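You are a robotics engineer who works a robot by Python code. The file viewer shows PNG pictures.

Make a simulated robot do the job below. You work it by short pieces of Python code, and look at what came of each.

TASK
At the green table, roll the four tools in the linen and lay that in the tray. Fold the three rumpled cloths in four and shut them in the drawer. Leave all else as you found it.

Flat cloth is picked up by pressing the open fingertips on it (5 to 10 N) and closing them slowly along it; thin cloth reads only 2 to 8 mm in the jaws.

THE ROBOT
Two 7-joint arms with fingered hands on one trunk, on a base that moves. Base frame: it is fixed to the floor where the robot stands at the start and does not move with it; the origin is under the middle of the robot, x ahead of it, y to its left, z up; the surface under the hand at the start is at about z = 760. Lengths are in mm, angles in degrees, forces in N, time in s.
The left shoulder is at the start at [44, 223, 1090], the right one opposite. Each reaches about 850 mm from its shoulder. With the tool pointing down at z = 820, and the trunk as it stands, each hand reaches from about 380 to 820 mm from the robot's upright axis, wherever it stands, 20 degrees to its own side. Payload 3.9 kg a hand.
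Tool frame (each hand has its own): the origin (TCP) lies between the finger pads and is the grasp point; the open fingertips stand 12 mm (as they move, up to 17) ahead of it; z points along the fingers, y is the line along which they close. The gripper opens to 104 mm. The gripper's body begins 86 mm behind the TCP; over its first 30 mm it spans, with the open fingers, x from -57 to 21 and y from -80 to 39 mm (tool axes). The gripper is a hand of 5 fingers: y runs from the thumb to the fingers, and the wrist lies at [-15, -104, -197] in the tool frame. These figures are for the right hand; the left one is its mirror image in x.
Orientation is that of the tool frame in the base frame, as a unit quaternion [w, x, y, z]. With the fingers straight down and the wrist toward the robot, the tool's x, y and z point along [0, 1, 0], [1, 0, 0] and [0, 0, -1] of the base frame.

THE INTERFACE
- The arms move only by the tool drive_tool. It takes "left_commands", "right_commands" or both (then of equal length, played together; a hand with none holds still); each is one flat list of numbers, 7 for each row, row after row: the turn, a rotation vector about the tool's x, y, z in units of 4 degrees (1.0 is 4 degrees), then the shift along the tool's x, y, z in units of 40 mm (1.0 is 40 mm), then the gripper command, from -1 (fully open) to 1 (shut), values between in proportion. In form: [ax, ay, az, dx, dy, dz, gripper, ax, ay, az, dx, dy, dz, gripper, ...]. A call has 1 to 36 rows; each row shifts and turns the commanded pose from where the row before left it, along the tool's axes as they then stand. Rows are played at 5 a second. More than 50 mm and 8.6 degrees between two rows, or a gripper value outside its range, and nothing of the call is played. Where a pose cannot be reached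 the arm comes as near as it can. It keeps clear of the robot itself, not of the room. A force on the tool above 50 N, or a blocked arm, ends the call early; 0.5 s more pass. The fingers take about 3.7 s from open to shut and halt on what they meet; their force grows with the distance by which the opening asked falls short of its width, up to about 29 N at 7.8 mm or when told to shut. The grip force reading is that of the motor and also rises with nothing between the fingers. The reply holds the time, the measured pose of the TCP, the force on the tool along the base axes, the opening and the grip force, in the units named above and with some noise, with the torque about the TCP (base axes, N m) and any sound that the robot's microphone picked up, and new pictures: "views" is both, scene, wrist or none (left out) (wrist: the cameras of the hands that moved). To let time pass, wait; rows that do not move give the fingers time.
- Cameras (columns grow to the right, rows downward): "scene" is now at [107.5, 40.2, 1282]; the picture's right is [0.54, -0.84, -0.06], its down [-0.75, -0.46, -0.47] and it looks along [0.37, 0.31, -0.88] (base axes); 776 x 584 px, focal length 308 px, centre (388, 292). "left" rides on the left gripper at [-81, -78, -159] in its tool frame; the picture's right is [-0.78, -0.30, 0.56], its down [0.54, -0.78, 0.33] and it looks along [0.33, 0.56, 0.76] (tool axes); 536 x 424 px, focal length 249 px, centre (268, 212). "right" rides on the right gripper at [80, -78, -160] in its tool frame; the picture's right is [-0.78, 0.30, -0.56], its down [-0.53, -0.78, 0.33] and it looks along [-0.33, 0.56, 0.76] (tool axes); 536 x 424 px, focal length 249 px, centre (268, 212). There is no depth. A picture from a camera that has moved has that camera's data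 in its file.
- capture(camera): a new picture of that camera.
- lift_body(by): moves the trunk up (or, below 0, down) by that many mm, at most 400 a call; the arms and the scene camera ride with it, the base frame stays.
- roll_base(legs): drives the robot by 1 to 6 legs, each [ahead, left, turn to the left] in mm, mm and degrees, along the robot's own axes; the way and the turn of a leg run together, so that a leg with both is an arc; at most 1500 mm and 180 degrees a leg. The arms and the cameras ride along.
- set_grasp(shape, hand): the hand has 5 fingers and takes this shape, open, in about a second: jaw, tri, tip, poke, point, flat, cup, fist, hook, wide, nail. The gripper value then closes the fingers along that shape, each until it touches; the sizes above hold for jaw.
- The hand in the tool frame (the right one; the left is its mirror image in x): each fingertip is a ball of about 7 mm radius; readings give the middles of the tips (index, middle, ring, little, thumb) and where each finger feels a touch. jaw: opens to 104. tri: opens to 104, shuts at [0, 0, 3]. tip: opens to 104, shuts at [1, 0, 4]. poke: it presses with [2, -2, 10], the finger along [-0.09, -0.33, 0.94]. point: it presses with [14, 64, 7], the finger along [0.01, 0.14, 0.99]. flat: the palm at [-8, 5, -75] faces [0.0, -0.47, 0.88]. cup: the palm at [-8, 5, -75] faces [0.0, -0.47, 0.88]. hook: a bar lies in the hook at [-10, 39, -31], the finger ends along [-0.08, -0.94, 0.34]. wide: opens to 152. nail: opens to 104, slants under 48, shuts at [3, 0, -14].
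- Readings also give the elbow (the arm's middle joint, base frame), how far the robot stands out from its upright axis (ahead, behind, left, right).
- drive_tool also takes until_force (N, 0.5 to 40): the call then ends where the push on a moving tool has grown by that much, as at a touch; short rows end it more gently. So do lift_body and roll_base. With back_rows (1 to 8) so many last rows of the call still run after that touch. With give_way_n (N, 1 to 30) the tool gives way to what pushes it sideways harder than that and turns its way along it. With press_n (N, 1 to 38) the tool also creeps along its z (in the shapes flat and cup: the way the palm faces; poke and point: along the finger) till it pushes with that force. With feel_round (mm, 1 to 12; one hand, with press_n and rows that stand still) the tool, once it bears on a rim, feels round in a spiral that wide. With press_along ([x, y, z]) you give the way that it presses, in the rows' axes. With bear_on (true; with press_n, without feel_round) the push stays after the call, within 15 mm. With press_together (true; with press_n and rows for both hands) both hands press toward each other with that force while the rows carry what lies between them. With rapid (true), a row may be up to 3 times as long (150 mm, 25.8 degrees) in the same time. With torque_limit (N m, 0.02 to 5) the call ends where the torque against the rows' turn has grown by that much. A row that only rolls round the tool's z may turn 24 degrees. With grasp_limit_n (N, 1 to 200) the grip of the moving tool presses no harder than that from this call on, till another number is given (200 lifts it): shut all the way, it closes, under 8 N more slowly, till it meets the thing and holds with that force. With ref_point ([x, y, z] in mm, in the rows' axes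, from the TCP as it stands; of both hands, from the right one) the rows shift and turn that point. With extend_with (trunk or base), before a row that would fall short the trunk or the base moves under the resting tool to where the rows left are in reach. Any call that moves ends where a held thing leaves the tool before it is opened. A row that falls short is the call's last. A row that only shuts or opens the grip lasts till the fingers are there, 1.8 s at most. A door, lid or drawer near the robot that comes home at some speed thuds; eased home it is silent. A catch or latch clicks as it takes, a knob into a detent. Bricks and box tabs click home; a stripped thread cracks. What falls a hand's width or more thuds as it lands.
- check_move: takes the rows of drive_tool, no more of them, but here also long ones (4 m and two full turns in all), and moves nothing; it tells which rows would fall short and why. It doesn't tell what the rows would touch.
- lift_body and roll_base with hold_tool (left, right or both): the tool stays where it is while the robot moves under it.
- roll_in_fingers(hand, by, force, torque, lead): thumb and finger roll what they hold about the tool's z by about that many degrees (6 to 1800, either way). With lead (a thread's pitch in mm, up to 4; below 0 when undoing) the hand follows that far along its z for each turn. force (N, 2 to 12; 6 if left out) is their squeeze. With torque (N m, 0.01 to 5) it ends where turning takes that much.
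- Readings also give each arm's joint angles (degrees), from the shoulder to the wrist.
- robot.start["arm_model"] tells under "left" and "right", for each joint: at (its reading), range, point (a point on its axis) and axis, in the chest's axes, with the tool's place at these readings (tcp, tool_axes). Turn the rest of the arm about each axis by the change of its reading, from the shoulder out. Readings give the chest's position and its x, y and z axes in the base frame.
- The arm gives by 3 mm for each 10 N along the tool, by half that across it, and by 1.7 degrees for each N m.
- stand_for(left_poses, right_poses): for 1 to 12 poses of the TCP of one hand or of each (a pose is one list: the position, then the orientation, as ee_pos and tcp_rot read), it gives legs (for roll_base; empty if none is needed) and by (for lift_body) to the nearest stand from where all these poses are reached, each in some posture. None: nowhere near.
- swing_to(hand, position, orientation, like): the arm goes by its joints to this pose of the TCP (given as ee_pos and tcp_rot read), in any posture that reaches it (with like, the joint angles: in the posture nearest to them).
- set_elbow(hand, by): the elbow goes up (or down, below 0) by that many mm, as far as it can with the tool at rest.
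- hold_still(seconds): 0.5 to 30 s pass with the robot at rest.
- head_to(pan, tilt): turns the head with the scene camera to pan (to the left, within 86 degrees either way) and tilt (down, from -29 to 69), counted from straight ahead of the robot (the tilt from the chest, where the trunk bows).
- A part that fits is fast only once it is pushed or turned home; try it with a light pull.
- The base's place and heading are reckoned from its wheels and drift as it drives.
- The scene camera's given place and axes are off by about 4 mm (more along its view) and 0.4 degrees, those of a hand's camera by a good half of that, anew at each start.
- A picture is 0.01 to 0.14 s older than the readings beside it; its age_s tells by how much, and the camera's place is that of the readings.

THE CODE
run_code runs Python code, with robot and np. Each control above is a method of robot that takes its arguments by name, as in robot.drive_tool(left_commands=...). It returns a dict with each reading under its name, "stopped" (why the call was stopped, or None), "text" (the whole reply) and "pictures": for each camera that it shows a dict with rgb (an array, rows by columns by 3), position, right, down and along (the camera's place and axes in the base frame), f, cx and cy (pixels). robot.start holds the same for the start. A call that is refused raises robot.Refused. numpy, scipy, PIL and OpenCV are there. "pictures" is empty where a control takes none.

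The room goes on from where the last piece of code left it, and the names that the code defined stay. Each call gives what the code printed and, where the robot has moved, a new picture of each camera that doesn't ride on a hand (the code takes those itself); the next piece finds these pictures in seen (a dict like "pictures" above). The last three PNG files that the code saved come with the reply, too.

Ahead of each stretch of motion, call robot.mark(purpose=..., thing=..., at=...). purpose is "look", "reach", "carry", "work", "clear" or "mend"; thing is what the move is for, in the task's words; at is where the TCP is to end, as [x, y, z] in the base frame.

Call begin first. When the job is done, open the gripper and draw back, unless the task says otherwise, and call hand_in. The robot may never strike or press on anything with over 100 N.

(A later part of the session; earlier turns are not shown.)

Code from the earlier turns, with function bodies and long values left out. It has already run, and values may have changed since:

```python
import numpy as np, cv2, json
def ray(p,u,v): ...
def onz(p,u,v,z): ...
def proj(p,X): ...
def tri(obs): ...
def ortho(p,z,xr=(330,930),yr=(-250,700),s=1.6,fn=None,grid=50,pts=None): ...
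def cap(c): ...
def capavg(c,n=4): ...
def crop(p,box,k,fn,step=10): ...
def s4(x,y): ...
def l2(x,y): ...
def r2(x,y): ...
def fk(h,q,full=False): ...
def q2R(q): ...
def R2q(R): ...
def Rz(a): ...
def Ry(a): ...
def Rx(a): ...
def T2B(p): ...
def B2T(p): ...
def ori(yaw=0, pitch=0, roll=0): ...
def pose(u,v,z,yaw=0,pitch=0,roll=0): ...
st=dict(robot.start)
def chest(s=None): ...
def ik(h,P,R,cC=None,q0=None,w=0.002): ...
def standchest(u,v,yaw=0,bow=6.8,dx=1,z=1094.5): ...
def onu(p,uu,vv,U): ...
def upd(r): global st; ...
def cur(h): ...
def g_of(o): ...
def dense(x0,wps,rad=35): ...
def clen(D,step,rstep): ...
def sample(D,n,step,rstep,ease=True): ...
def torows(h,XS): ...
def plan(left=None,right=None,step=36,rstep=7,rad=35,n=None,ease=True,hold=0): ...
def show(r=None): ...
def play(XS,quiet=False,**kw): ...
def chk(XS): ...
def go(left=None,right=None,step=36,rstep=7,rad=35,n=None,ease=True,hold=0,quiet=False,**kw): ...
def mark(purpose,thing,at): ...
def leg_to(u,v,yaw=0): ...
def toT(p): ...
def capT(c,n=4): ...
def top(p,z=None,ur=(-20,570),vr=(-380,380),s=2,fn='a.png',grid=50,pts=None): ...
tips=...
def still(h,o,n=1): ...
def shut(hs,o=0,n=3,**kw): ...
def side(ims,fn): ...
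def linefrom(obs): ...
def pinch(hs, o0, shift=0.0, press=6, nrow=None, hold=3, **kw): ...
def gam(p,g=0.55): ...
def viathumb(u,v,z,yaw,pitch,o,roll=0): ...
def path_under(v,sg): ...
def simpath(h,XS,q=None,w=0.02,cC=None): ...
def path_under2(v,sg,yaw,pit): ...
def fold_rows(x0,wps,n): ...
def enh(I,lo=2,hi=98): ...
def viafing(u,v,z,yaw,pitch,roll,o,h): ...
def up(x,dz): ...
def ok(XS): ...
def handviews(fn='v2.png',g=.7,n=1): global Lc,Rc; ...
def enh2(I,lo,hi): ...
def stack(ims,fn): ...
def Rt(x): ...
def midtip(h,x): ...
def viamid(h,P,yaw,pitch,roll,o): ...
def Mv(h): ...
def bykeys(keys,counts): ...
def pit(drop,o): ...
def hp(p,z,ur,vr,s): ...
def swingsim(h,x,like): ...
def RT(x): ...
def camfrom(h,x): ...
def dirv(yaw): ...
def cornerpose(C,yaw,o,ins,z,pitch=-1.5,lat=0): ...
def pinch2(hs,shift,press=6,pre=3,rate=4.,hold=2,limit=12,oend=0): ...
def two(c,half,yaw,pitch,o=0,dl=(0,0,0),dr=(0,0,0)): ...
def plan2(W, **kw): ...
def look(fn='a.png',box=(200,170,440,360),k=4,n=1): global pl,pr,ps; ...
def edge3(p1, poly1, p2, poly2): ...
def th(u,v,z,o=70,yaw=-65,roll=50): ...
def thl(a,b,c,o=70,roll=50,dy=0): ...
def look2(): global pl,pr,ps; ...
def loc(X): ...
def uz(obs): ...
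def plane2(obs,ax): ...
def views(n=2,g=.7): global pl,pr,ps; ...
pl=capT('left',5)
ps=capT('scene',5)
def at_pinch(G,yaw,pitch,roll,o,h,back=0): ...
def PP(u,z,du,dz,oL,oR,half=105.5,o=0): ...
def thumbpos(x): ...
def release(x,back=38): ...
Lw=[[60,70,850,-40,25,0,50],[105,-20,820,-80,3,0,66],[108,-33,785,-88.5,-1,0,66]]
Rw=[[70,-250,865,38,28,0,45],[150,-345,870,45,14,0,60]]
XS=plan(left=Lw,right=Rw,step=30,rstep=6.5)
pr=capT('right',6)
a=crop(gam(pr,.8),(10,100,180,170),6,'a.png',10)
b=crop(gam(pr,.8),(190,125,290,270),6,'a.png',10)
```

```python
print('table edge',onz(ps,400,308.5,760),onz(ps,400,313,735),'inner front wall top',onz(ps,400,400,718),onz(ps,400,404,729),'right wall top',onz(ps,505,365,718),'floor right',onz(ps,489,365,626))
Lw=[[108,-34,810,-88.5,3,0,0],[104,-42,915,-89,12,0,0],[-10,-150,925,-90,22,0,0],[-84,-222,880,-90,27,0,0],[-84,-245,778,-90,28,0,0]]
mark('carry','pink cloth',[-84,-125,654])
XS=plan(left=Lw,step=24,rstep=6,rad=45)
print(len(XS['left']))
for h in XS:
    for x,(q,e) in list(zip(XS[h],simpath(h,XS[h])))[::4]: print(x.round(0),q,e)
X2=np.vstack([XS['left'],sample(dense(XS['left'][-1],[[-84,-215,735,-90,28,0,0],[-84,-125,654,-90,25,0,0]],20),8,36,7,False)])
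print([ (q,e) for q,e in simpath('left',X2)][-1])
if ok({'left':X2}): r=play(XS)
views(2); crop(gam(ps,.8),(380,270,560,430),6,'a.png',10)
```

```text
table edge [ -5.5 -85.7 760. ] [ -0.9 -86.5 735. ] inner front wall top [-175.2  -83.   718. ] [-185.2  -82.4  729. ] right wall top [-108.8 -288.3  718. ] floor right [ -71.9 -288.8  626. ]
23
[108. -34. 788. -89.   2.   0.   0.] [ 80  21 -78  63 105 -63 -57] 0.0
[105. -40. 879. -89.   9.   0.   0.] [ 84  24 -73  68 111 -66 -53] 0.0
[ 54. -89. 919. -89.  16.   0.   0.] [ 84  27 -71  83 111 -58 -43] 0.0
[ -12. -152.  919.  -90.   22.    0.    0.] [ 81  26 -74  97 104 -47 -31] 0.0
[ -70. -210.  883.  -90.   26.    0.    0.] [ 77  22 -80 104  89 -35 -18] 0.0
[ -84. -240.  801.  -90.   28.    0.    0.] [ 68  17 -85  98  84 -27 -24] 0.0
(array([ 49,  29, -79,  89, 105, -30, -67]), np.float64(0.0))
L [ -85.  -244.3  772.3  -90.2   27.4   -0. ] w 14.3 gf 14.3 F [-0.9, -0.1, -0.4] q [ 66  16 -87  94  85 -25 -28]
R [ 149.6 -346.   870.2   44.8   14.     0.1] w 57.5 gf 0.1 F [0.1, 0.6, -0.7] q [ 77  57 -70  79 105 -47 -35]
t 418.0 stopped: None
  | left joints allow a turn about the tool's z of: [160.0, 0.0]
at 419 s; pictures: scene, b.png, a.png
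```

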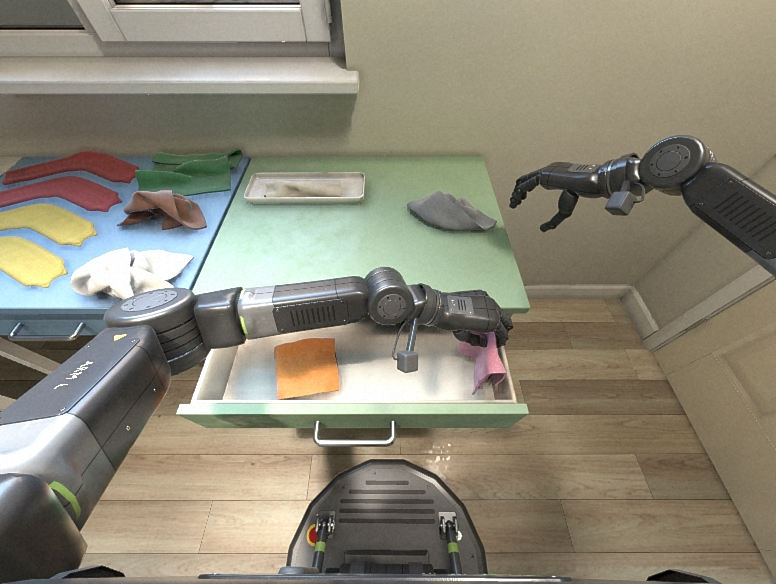

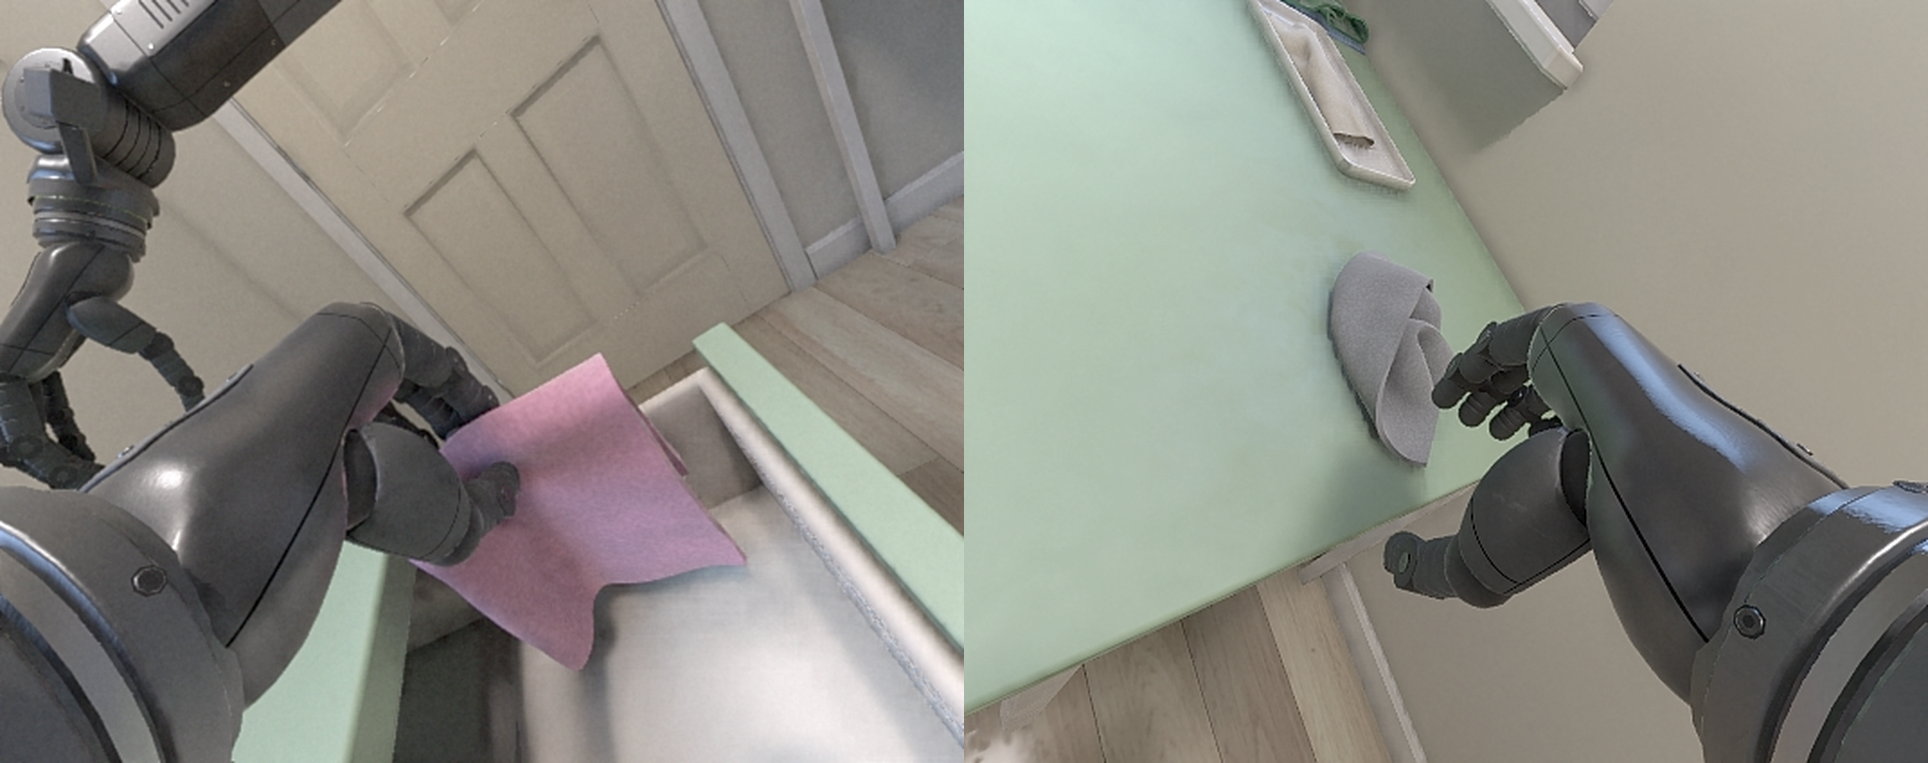

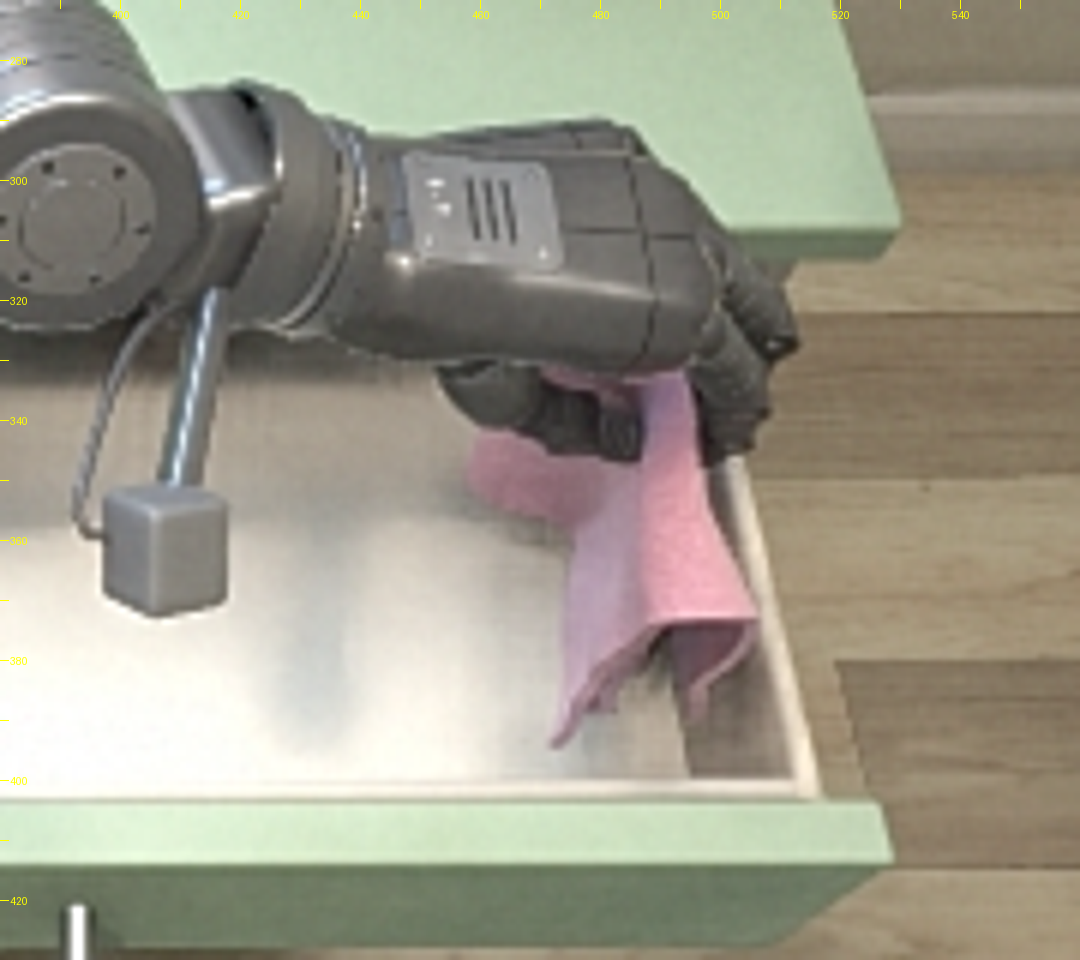

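```python
print(tri([(pl,414,313),(ps,472,394.5)]),tri([(pl,323,372),(ps,458,349)]),tri([(pl,382,263),(ps,495.5,390)]),tri([(pl,333,196),(ps,504,373)]))
print(st['left_elbow'],B2T(st['left_elbow']),st['chest position'])
```

```text
(array([-145.1, -233.5,  652.2]), [array([0.5, 0.1]), array([ 0.1, -0.1])]) (array([ -41.8, -220.4,  642.7]), [array([-1.4,  0.5]), array([0.2, 0.6])]) (array([-144.5, -274.3,  677.9]), [array([-0.1, -0. ]), array([0., 0.])]) (array([-147.8, -259.2,  780.1]), [array([-0.2,  0. ]), array([0. , 0.1])])
[332.0, 512.0, 926.0] [-148.   232.6  926. ] [-44.2, 304.1, 1093.9]
at 419 s; pictures: none, as the robot has not moved
```

```python
Lw=[[-85,-253,762,-90,28,0,0],[-85,-212,745,-90,28,0,0],[-85,-170,711,-90,27,0,0],[-85,-140,680,-90,26,0,0]]
XS=plan(left=Lw,step=15,rad=10); print(len(XS['left']))
if ok(XS): r=play(XS)
views(2); crop(gam(ps,.8),(360,290,540,420),6,'a.png',10)
```

```text
13
L [ -84.9 -140.3  679.7  -89.7   26.6   -0.1] w 14.3 gf 14.1 F [-0.6, -0.3, -0.1] q [ 52  29 -81  93 104 -28 -62]
R [ 149.4 -346.   870.2   44.8   14.     0.1] w 57.5 gf 0.2 F [0.0, 0.4, -0.9] q [ 77  57 -69  79 105 -47 -35]
t 421.9 stopped: None
  | left joints allow a turn about the tool's z of: [160.0, -10.0]
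at 422 s; pictures: scene, b.png, a.png
```

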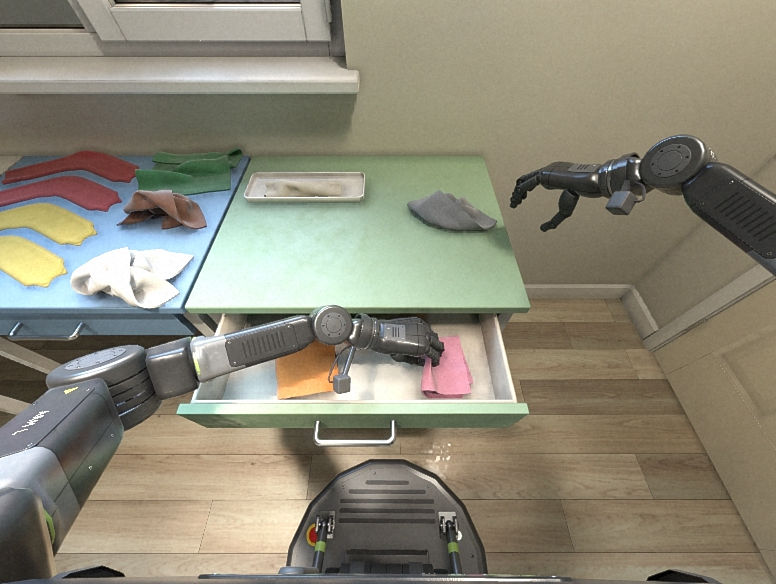

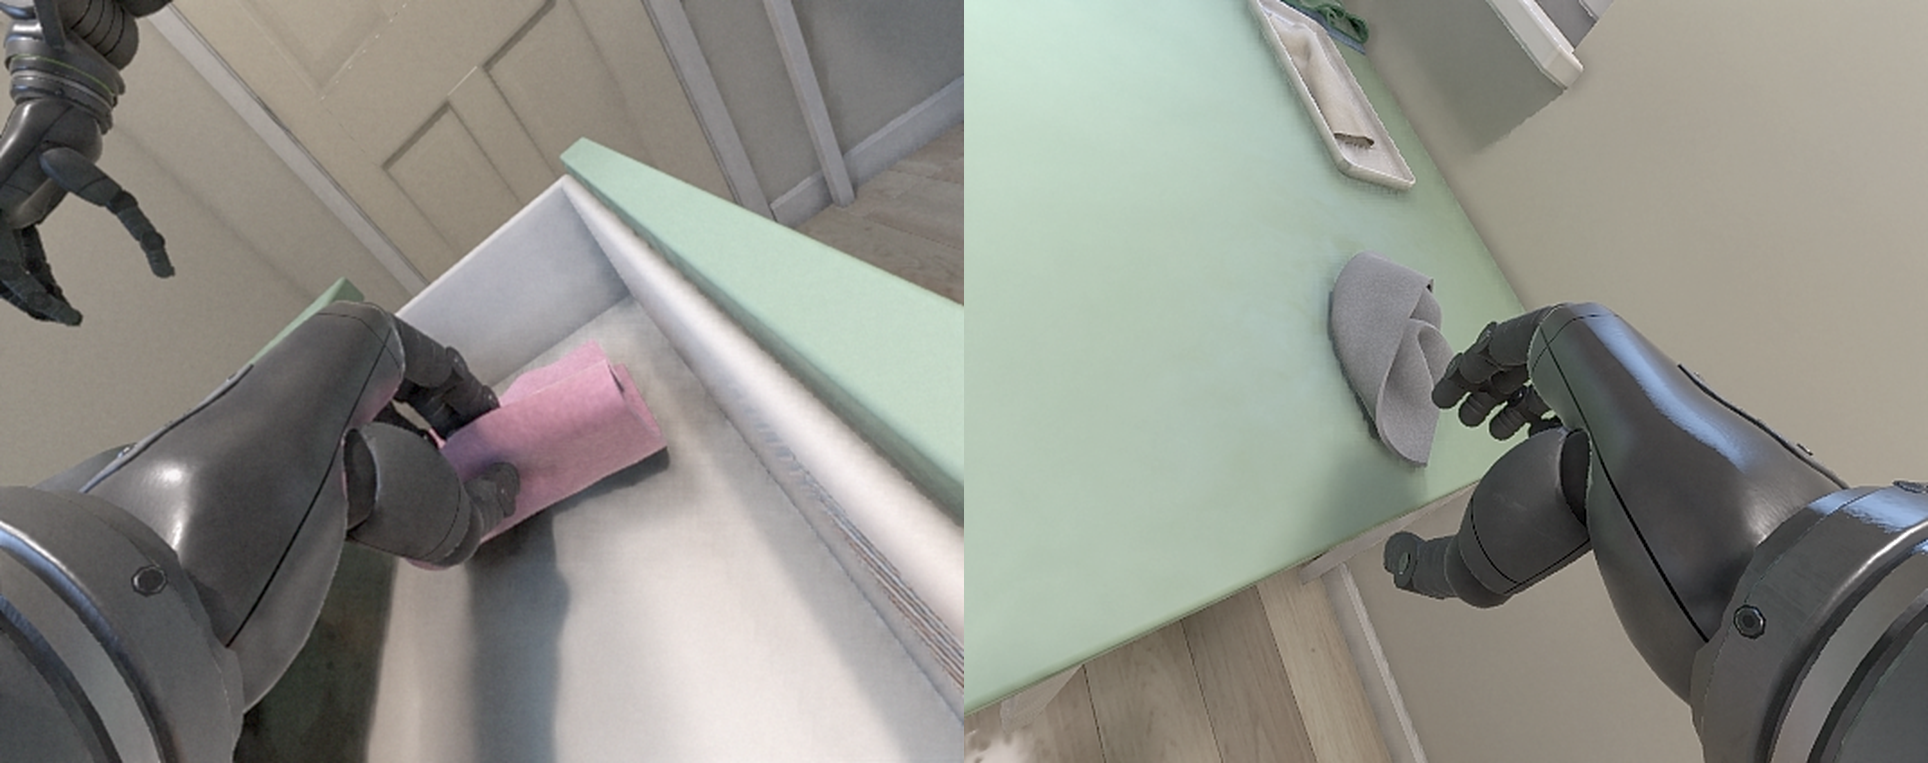

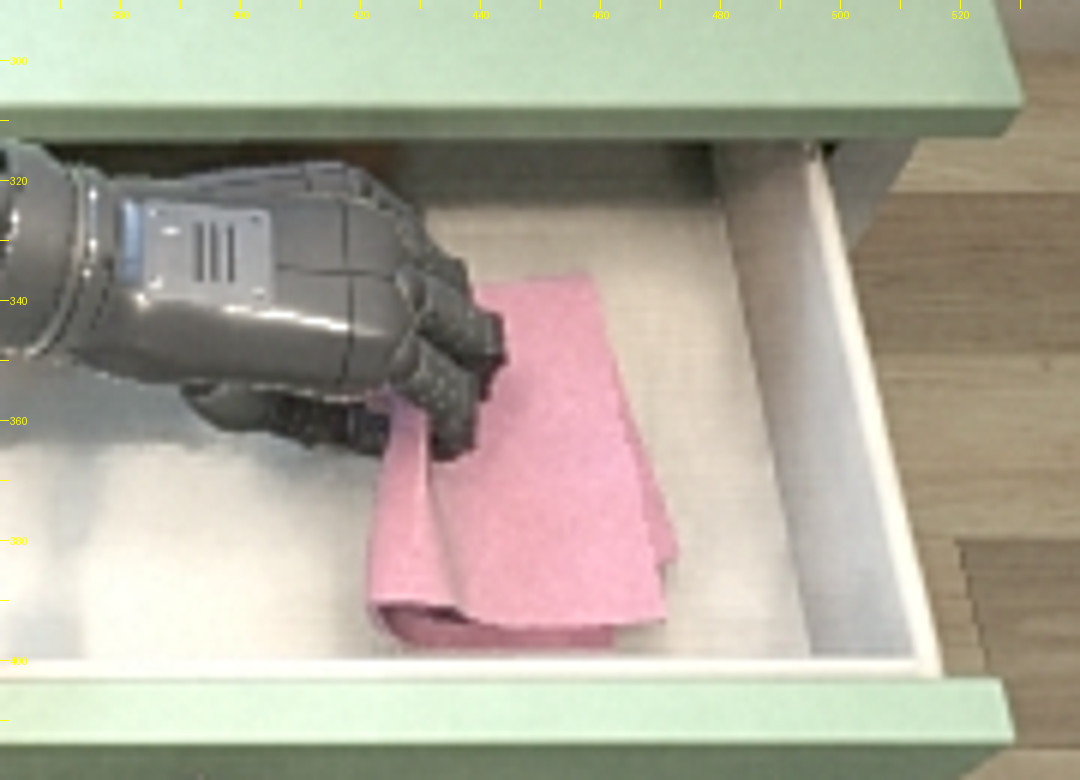

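```python
Lw=[[-84,-122,663,-90,28,0,0],[-83,-106,653,-90,29,0,0]]
XS=plan(left=Lw,step=12,rad=10); print(len(XS['left']))
c=np.array(Lw[-1],float); print('cam',c[:3]+RT(c)@np.array([-81,-78,-159]))
if ok(XS): r=play(XS,until_force=6)
print(tips('left').round(1))
views(2); crop(gam(ps,.8),(360,290,540,420),6,'a.png',10)
```

```text
6
cam [-164.    39.3  754.2]
L [ -83.3 -105.3  654.4  -89.9   28.5    0.1] w 13.8 gf 13.8 F [-0.8, -1.1, 1.4] q [ 44  31 -73  89 112 -33 -77]
R [ 149.4 -345.9  870.1   44.8   14.     0.1] w 57.5 gf 0.0 F [0.0, 0.3, -0.8] q [ 77  57 -69  79 105 -47 -35]
t 424.2 stopped: None
  | left joints allow a turn about the tool's z of: [160.0, -20.0]
[[ -89.2 -120.1  658.4]
 [ -72.  -119.5  657.2]
 [ -56.7 -114.7  657.9]
 [ -39.5 -109.5  670.6]
 [ -84.4  -99.8  652. ]]
at 424 s; pictures: scene, b.png, a.png
```

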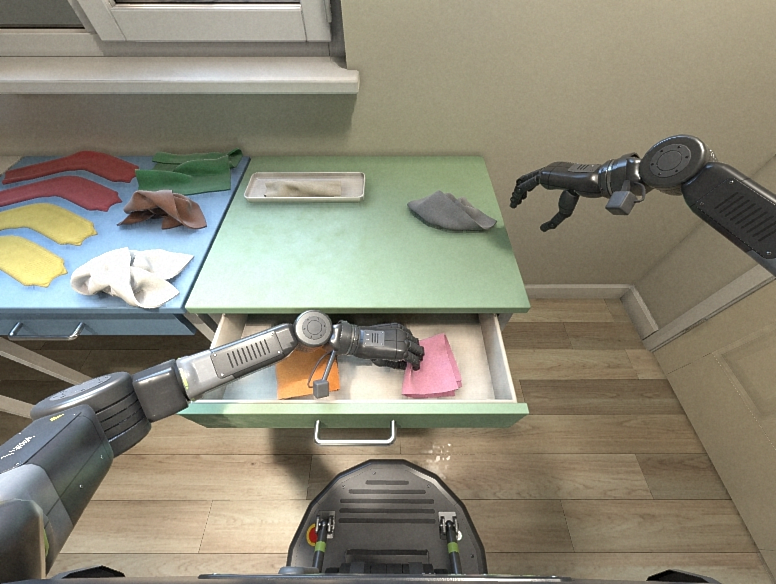

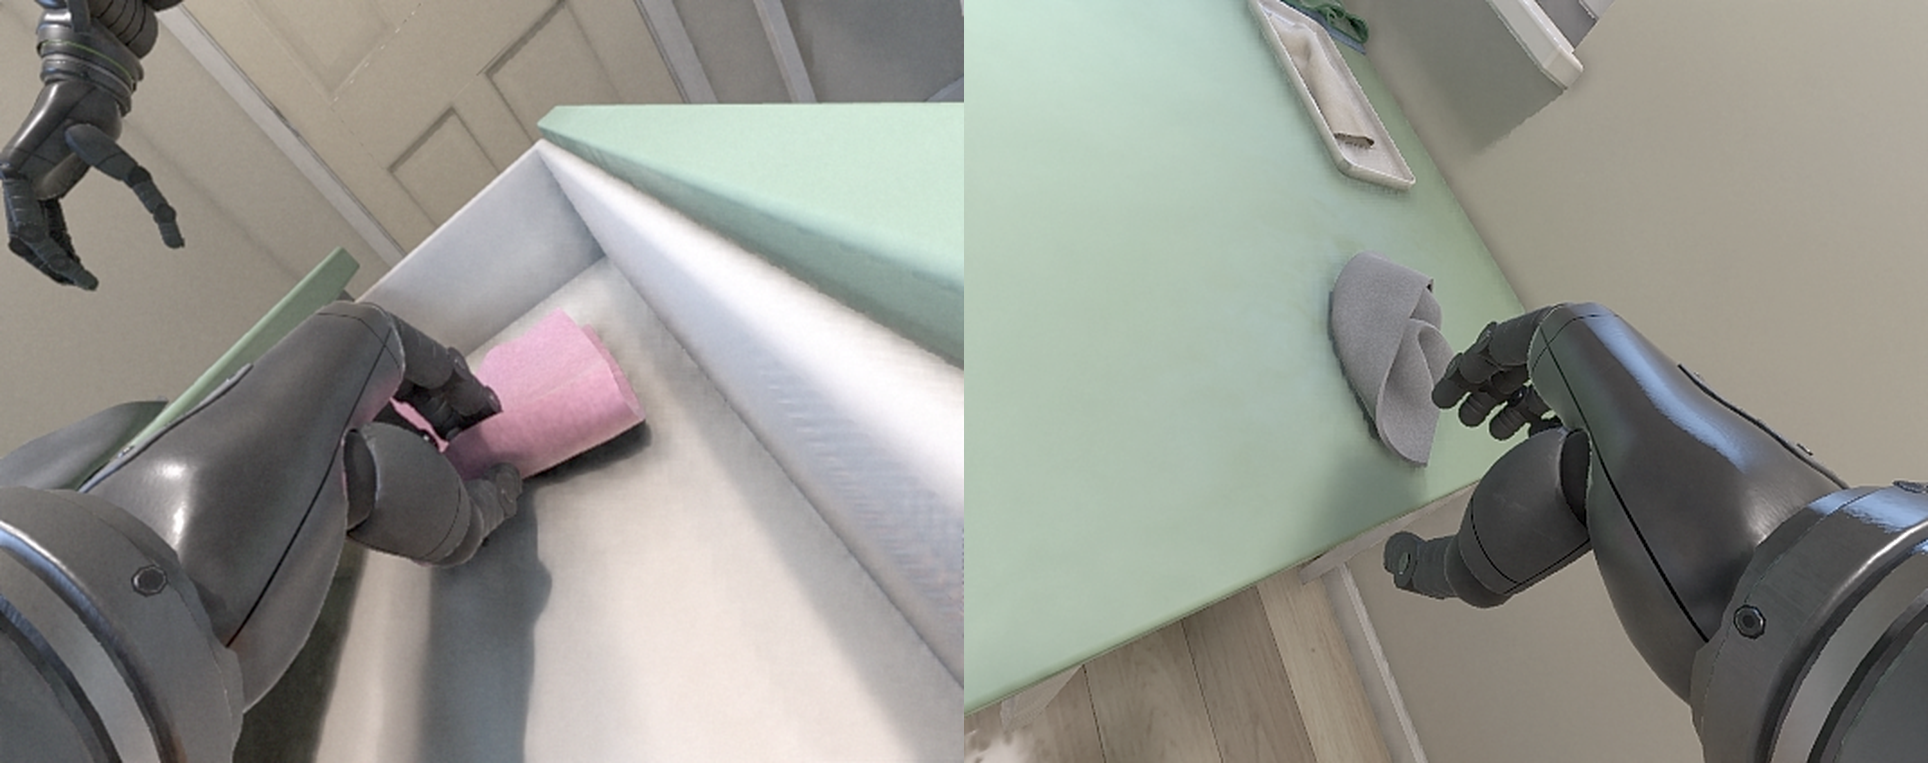

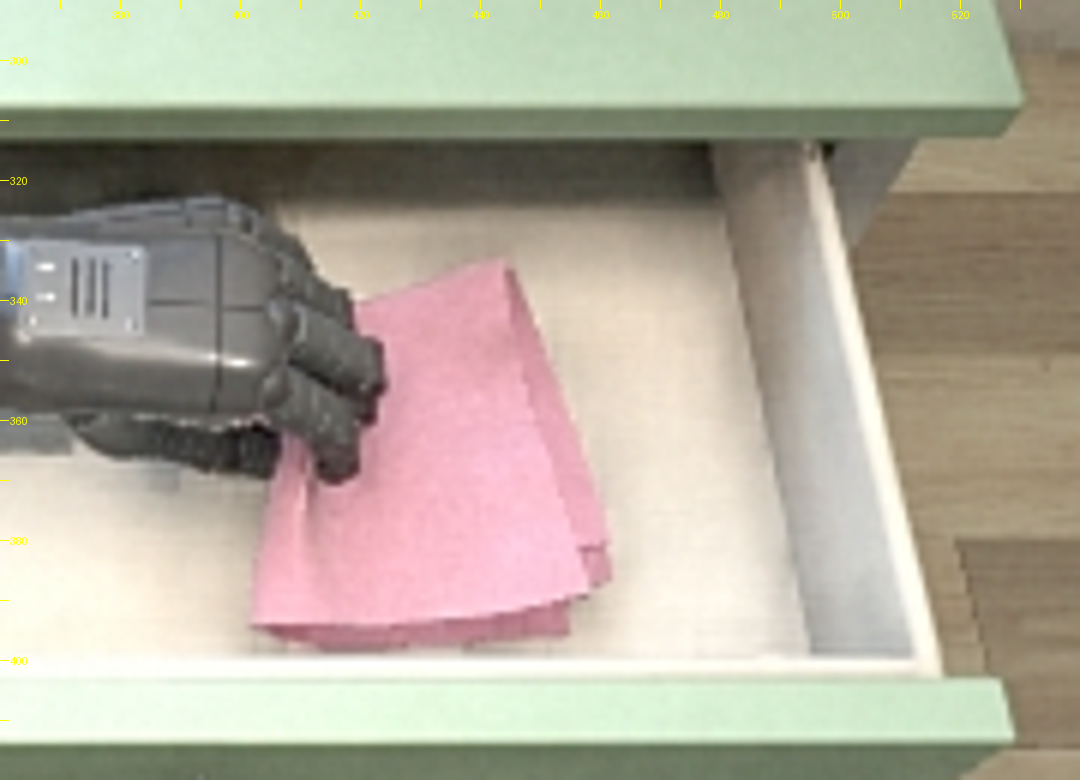

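```python
mark('clear','pink cloth',[-83,-40,740])
W=[[-83,-103,657,-90,28,0,16],[-83,-100,660,-90,27,0,22],[-83,-96,663,-90,26,0,28],[-83,-93,667,-90,25,0,34],[-83,-90,675,-90,24,0,40],[-83,-86,692,-90,22,0,44],[-83,-76,714,-90,19,0,46],[-83,-58,733,-90,16,0,46],[-83,-40,742,-90,14,0,46]]
XS={'left':np.array(W,float)}
if ok(XS): r=play(XS)
pl=capT('left',4); ps=capT('scene',4)
a=top(gam(ps,.9),636,(-190,20),(-260,-50),4,'a.png',20); b=top(gam(pl,.8),636,(-190,20),(-260,-50),4,'a.png',20); side([a,b],'a.png')
crop(gam(pl,.8),(220,120,420,300),5,'b.png',10)
```

```text
L [-82.  -39.8 740.8 -90.1  14.2   0.2] w 44.3 gf 0.1 F [-0.3, 0.2, -0.3] q [ 66  44 -85 108  95 -37 -42]
R [ 149.4 -345.6  870.    44.8   14.     0.1] w 57.5 gf 0.2 F [0.1, 0.2, -0.8] q [ 77  57 -69  79 105 -47 -35]
t 426.7 stopped: None
  | left joints allow a turn about the tool's z of: [170.0, -10.0]
at 427 s; pictures: scene, a.png, b.png
```

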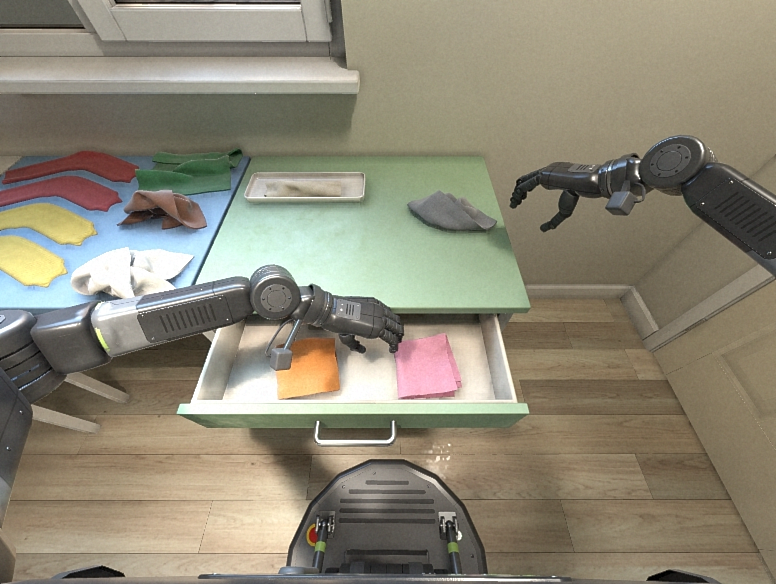

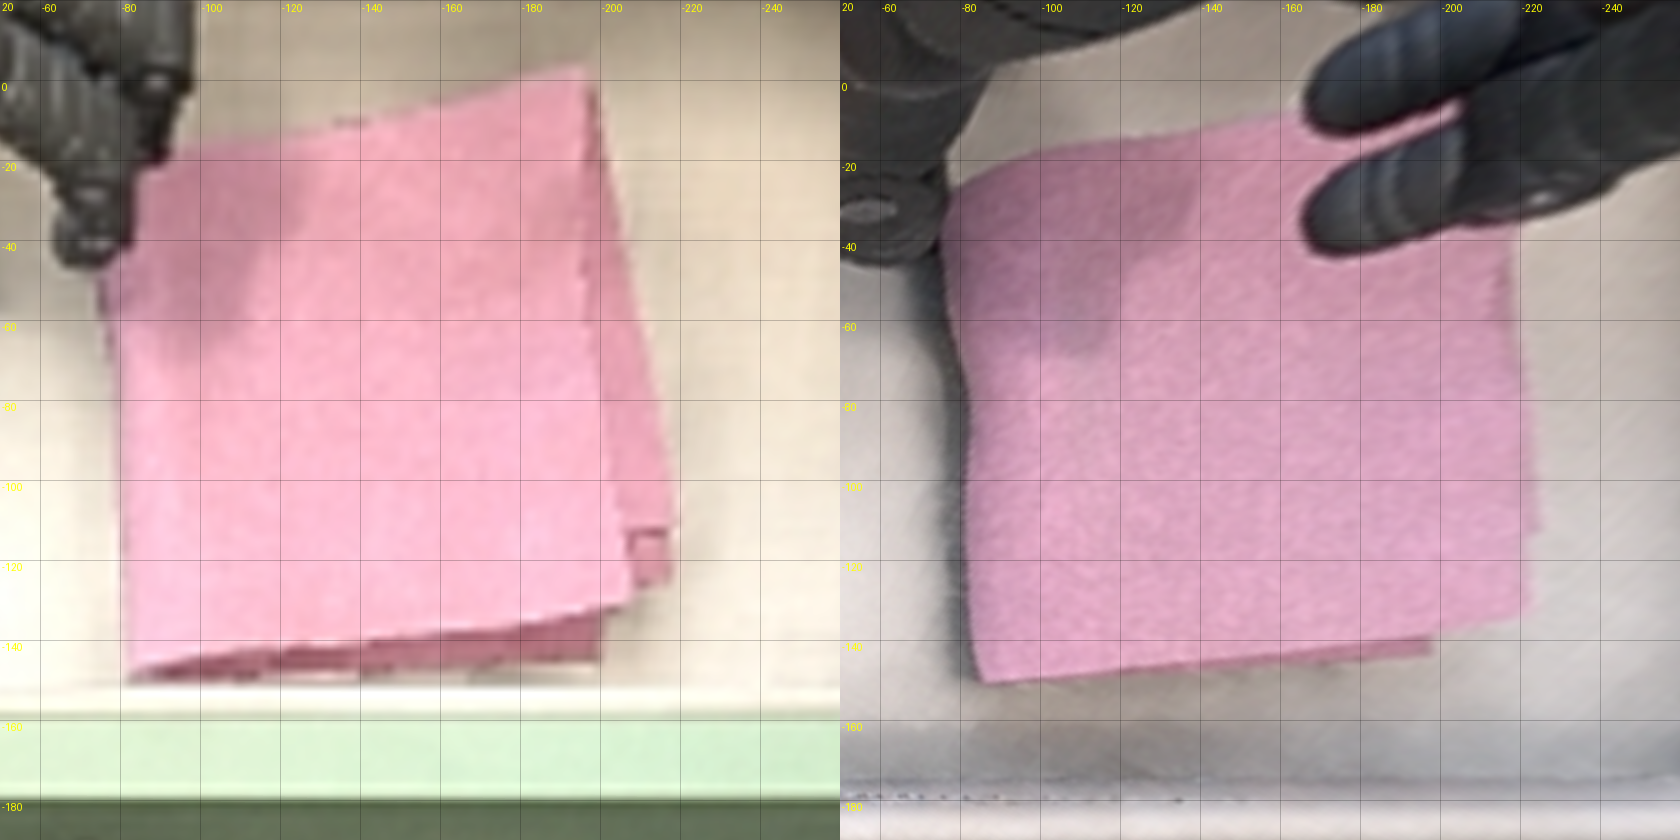

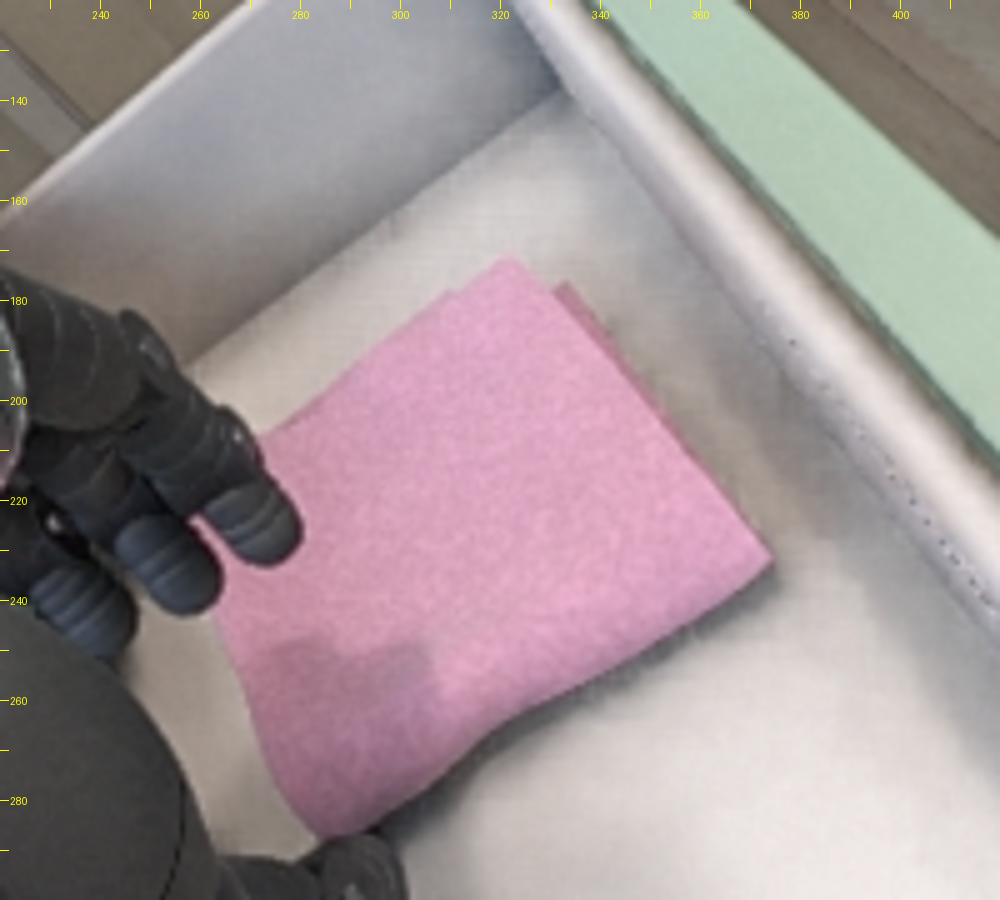

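```python
pl=capT('left',6); ps=capT('scene',8)
a=top(gam(ps,1.6),636,(-190,20),(0,210),4,'a.png',20); b=top(gam(pl,1.0),636,(-190,20),(0,210),4,'a.png',20); side([a,b],'a.png')
crop(gam(pl,.8),(236,224,536,424),4,'b.png',20)
```

```text
at 427 s; pictures: a.png, b.png
```

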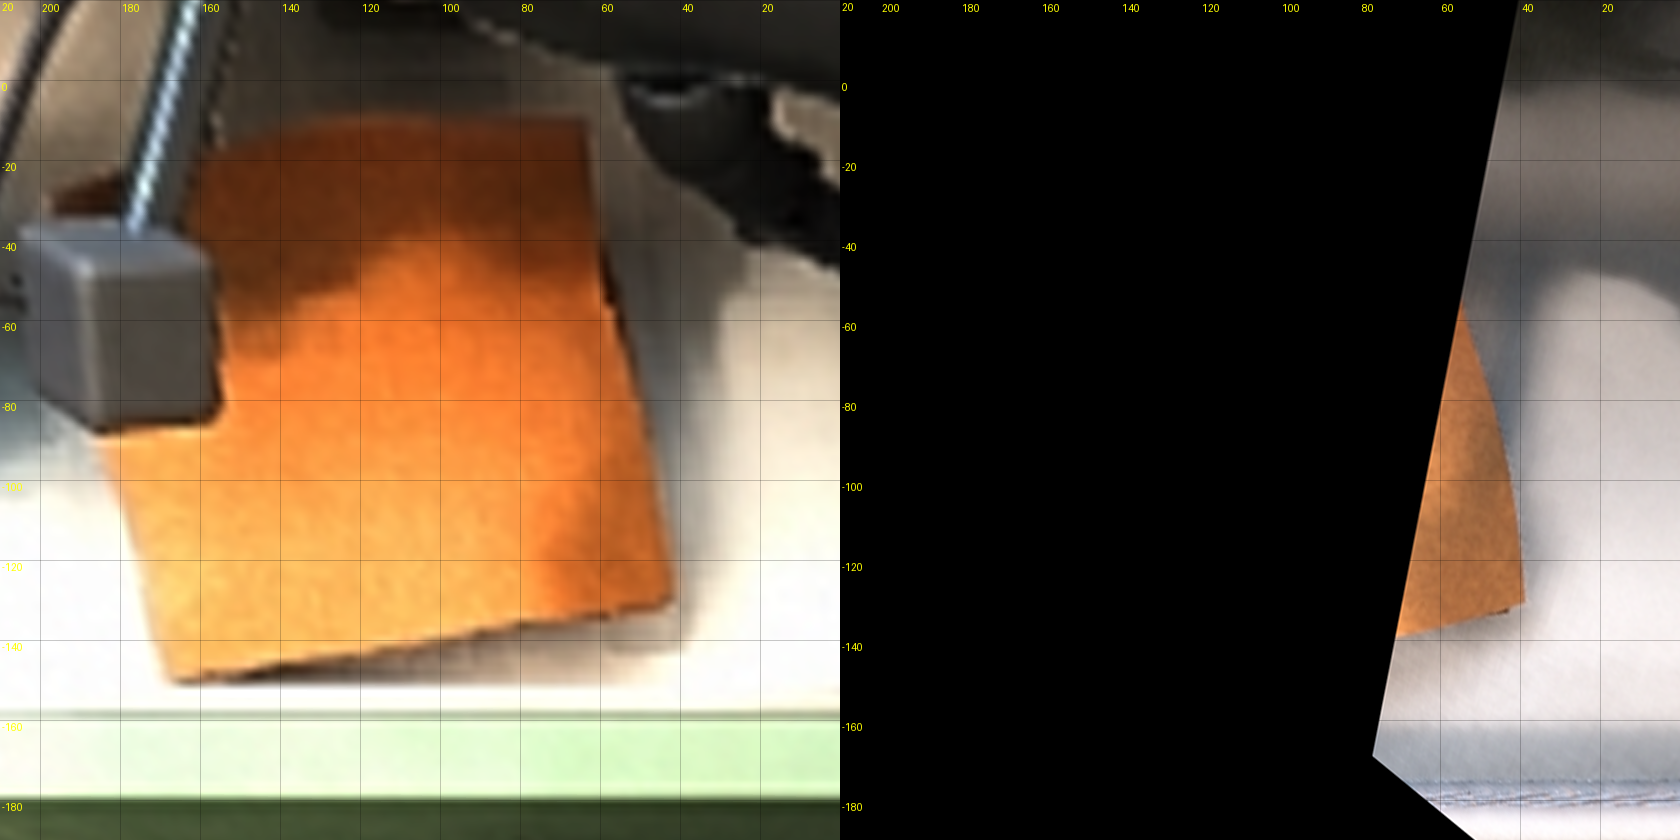

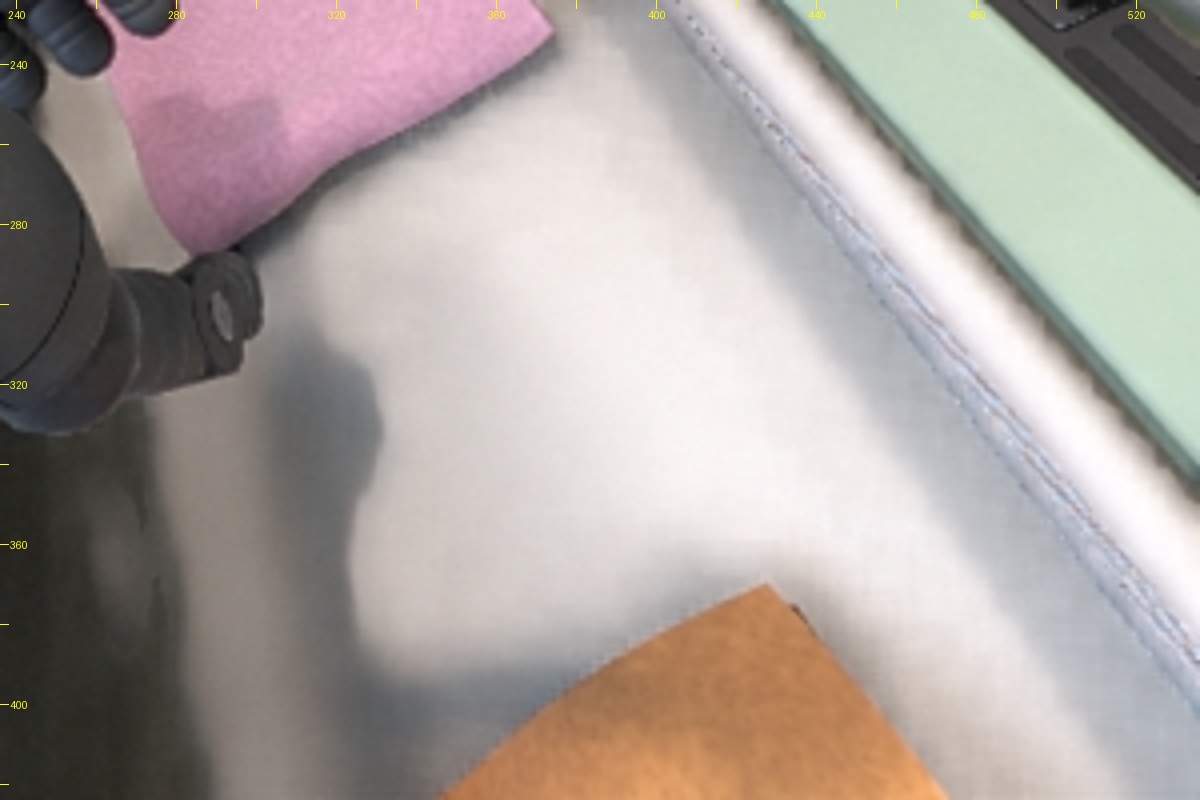

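```python
a0=viathumb(-66,63,648,-80,18,44)
mark('work','orange cloth',viathumb(-68,85,641,-80,18,44))
XS=plan(left=[viathumb(-72,45,705,-84,16,44),a0],step=22,rstep=6)
if ok(XS): r=play(XS,quiet=True)
X=[viathumb(-66,63,644,-80,18,44)]+[viathumb(-66,63,641.5,-80,18,44)]*3+[viathumb(-66-2*t,63+22*t,641.5,-80,18,44) for t in (.1,.25,.42,.6,.78,.92,1)]
r=play({'left':np.array(X)},press_n=3); print(tips('left').round(1))
pl=capT('left',3); ps=capT('scene',4)
a=top(gam(ps,1.2),636,(-190,20),(20,230),4,'a.png',20); b=crop(gam(pl,.8),(236,200,516,424),3,'a.png',20); side([a,b],'a.png')
```

```text
L [-62.1  57.9 660.9 -79.9  18.2   0.3] w 43.5 gf 0.0 F [-0.4, -2.6, 7.0] q [ 48  53 -75  98 114 -32 -72]
R [ 149.3 -345.7  870.1   44.8   14.     0.1] w 57.5 gf 0.0 F [-0.1, 0.1, -0.6] q [ 77  57 -69  79 105 -47 -35]
t 431.6 stopped: None
  | left joints allow a turn about the tool's z of: [160.0, -10.0]
[[-62.5  28.2 665.5]
 [-46.2  30.8 666.9]
 [-29.9  34.6 670.3]
 [-15.5  39.8 682.9]
 [-67.2  85.  648.6]]
at 432 s; pictures: scene, a.png
```

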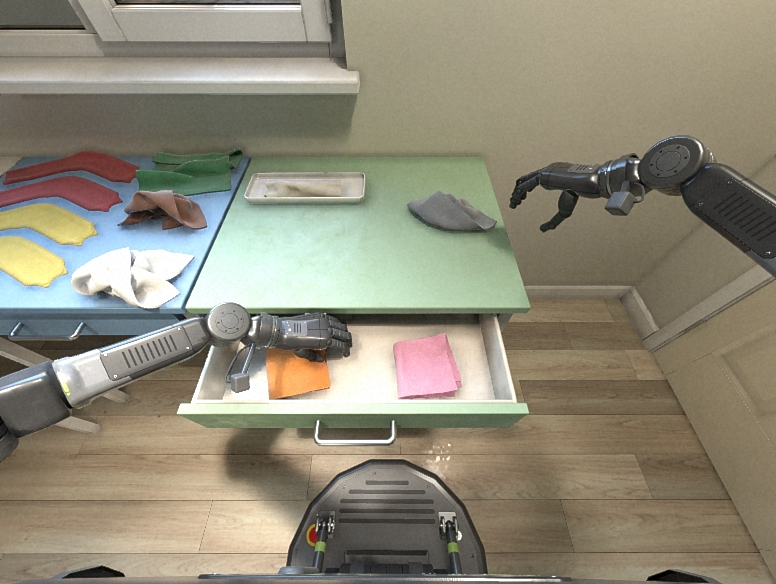

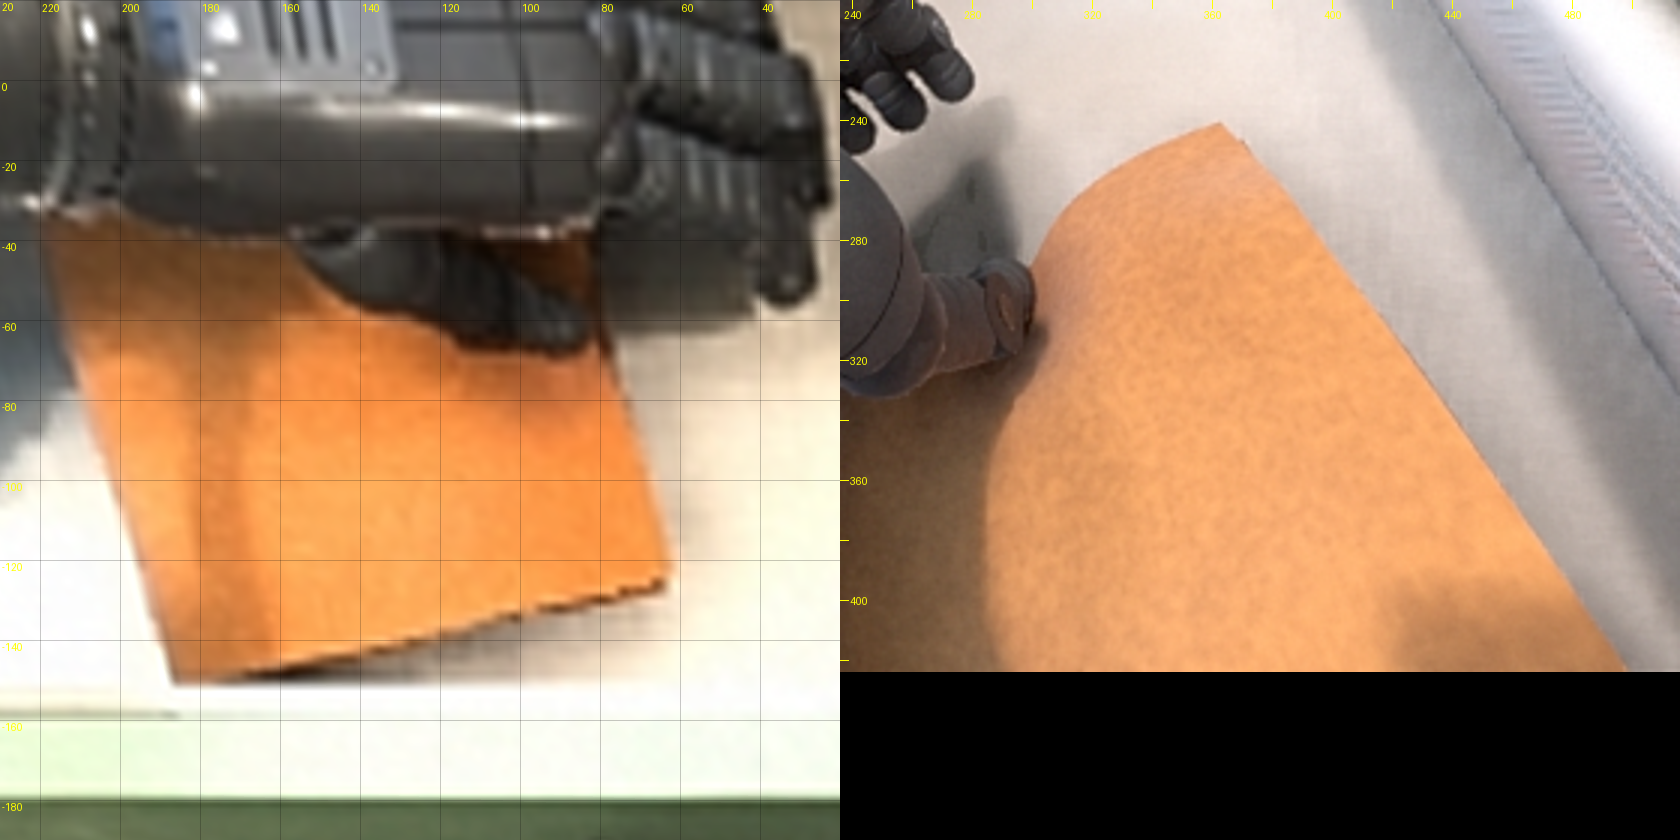

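```python
T0=thumbpos(cur('left')); print(T0)
X=[viathumb(T0[0]+3*t,T0[1]+30*t,T0[2]+.3,-80,18,44) for t in (.08,.22,.4,.6,.78,.92,1)]
mark('work','orange cloth',X[-1])
r=play({'left':np.array(X)},press_n=3,quiet=True)
T0=thumbpos(cur('left'))
mark('clear','orange cloth',[20,110,880])
Lw=[viathumb(T0[0],T0[1],675,-80,18,44),[-80,95,730,-80,18,0,44],[-70,100,830,-62,15,-14,44],[50,110,900,-12,5,-60,42]]
XS=plan(left=Lw,step=28,rstep=6.5,rad=30); print(len(XS['left']))
for x,(q,e) in list(zip(XS['left'],simpath('left',XS['left'])))[::4]: print(x.round(0),q,e)
XS1={'left':XS['left'][:7]}
if ok(XS): r=play(XS)
pl=capT('left',3); ps=capT('scene',6); pr=capT('right',6)
top(gam(ps,1.2),645,(-190,20),(-260,290),3,'a.png',20)
a=top(gam(pr,.9),763,(190,380),(-360,-130),4,'b.png',20); b=top(gam(ps,.9),763,(190,380),(-360,-130),4,'b.png',20); side([a,b],'b.png')
```

```text
[-66.9  84.7 649. ]
19
[-60.  89. 675. -80.  18.   0.  44.] [ 46  57 -71  98 118 -36 -76] 0.0
[-75.  97. 778. -71.  17.  -7.  44.] [ 57  67 -72 113 113 -38 -50] 0.0
[-48. 102. 843. -53.  13. -23.  44.] [ 65  68 -70 111 116 -43 -25] 0.0
[ -5. 105. 868. -35.  10. -39.  43.] [ 67  65 -69 103 123 -42 -11] 0.0
[ 39. 109. 893. -17.   6. -56.  42.] [ 65  65 -68  99 132 -34  -1] 0.0
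L [ 50.  110.7 895.6 -12.3   4.7 -60.1] w 43.2 gf 0.0 F [-0.8, 0.0, -0.2] q [ 63  64 -67  98 134 -31   2]
R [ 149.3 -345.   870.4   44.8   14.     0.1] w 57.5 gf 0.0 F [0.2, 0.2, -0.7] q [ 77  57 -69  79 105 -47 -35]
t 438.3 stopped: None
  | left joints allow a turn about the tool's z of: [110.0, -170.0]
at 438 s; pictures: scene, a.png, b.png
```

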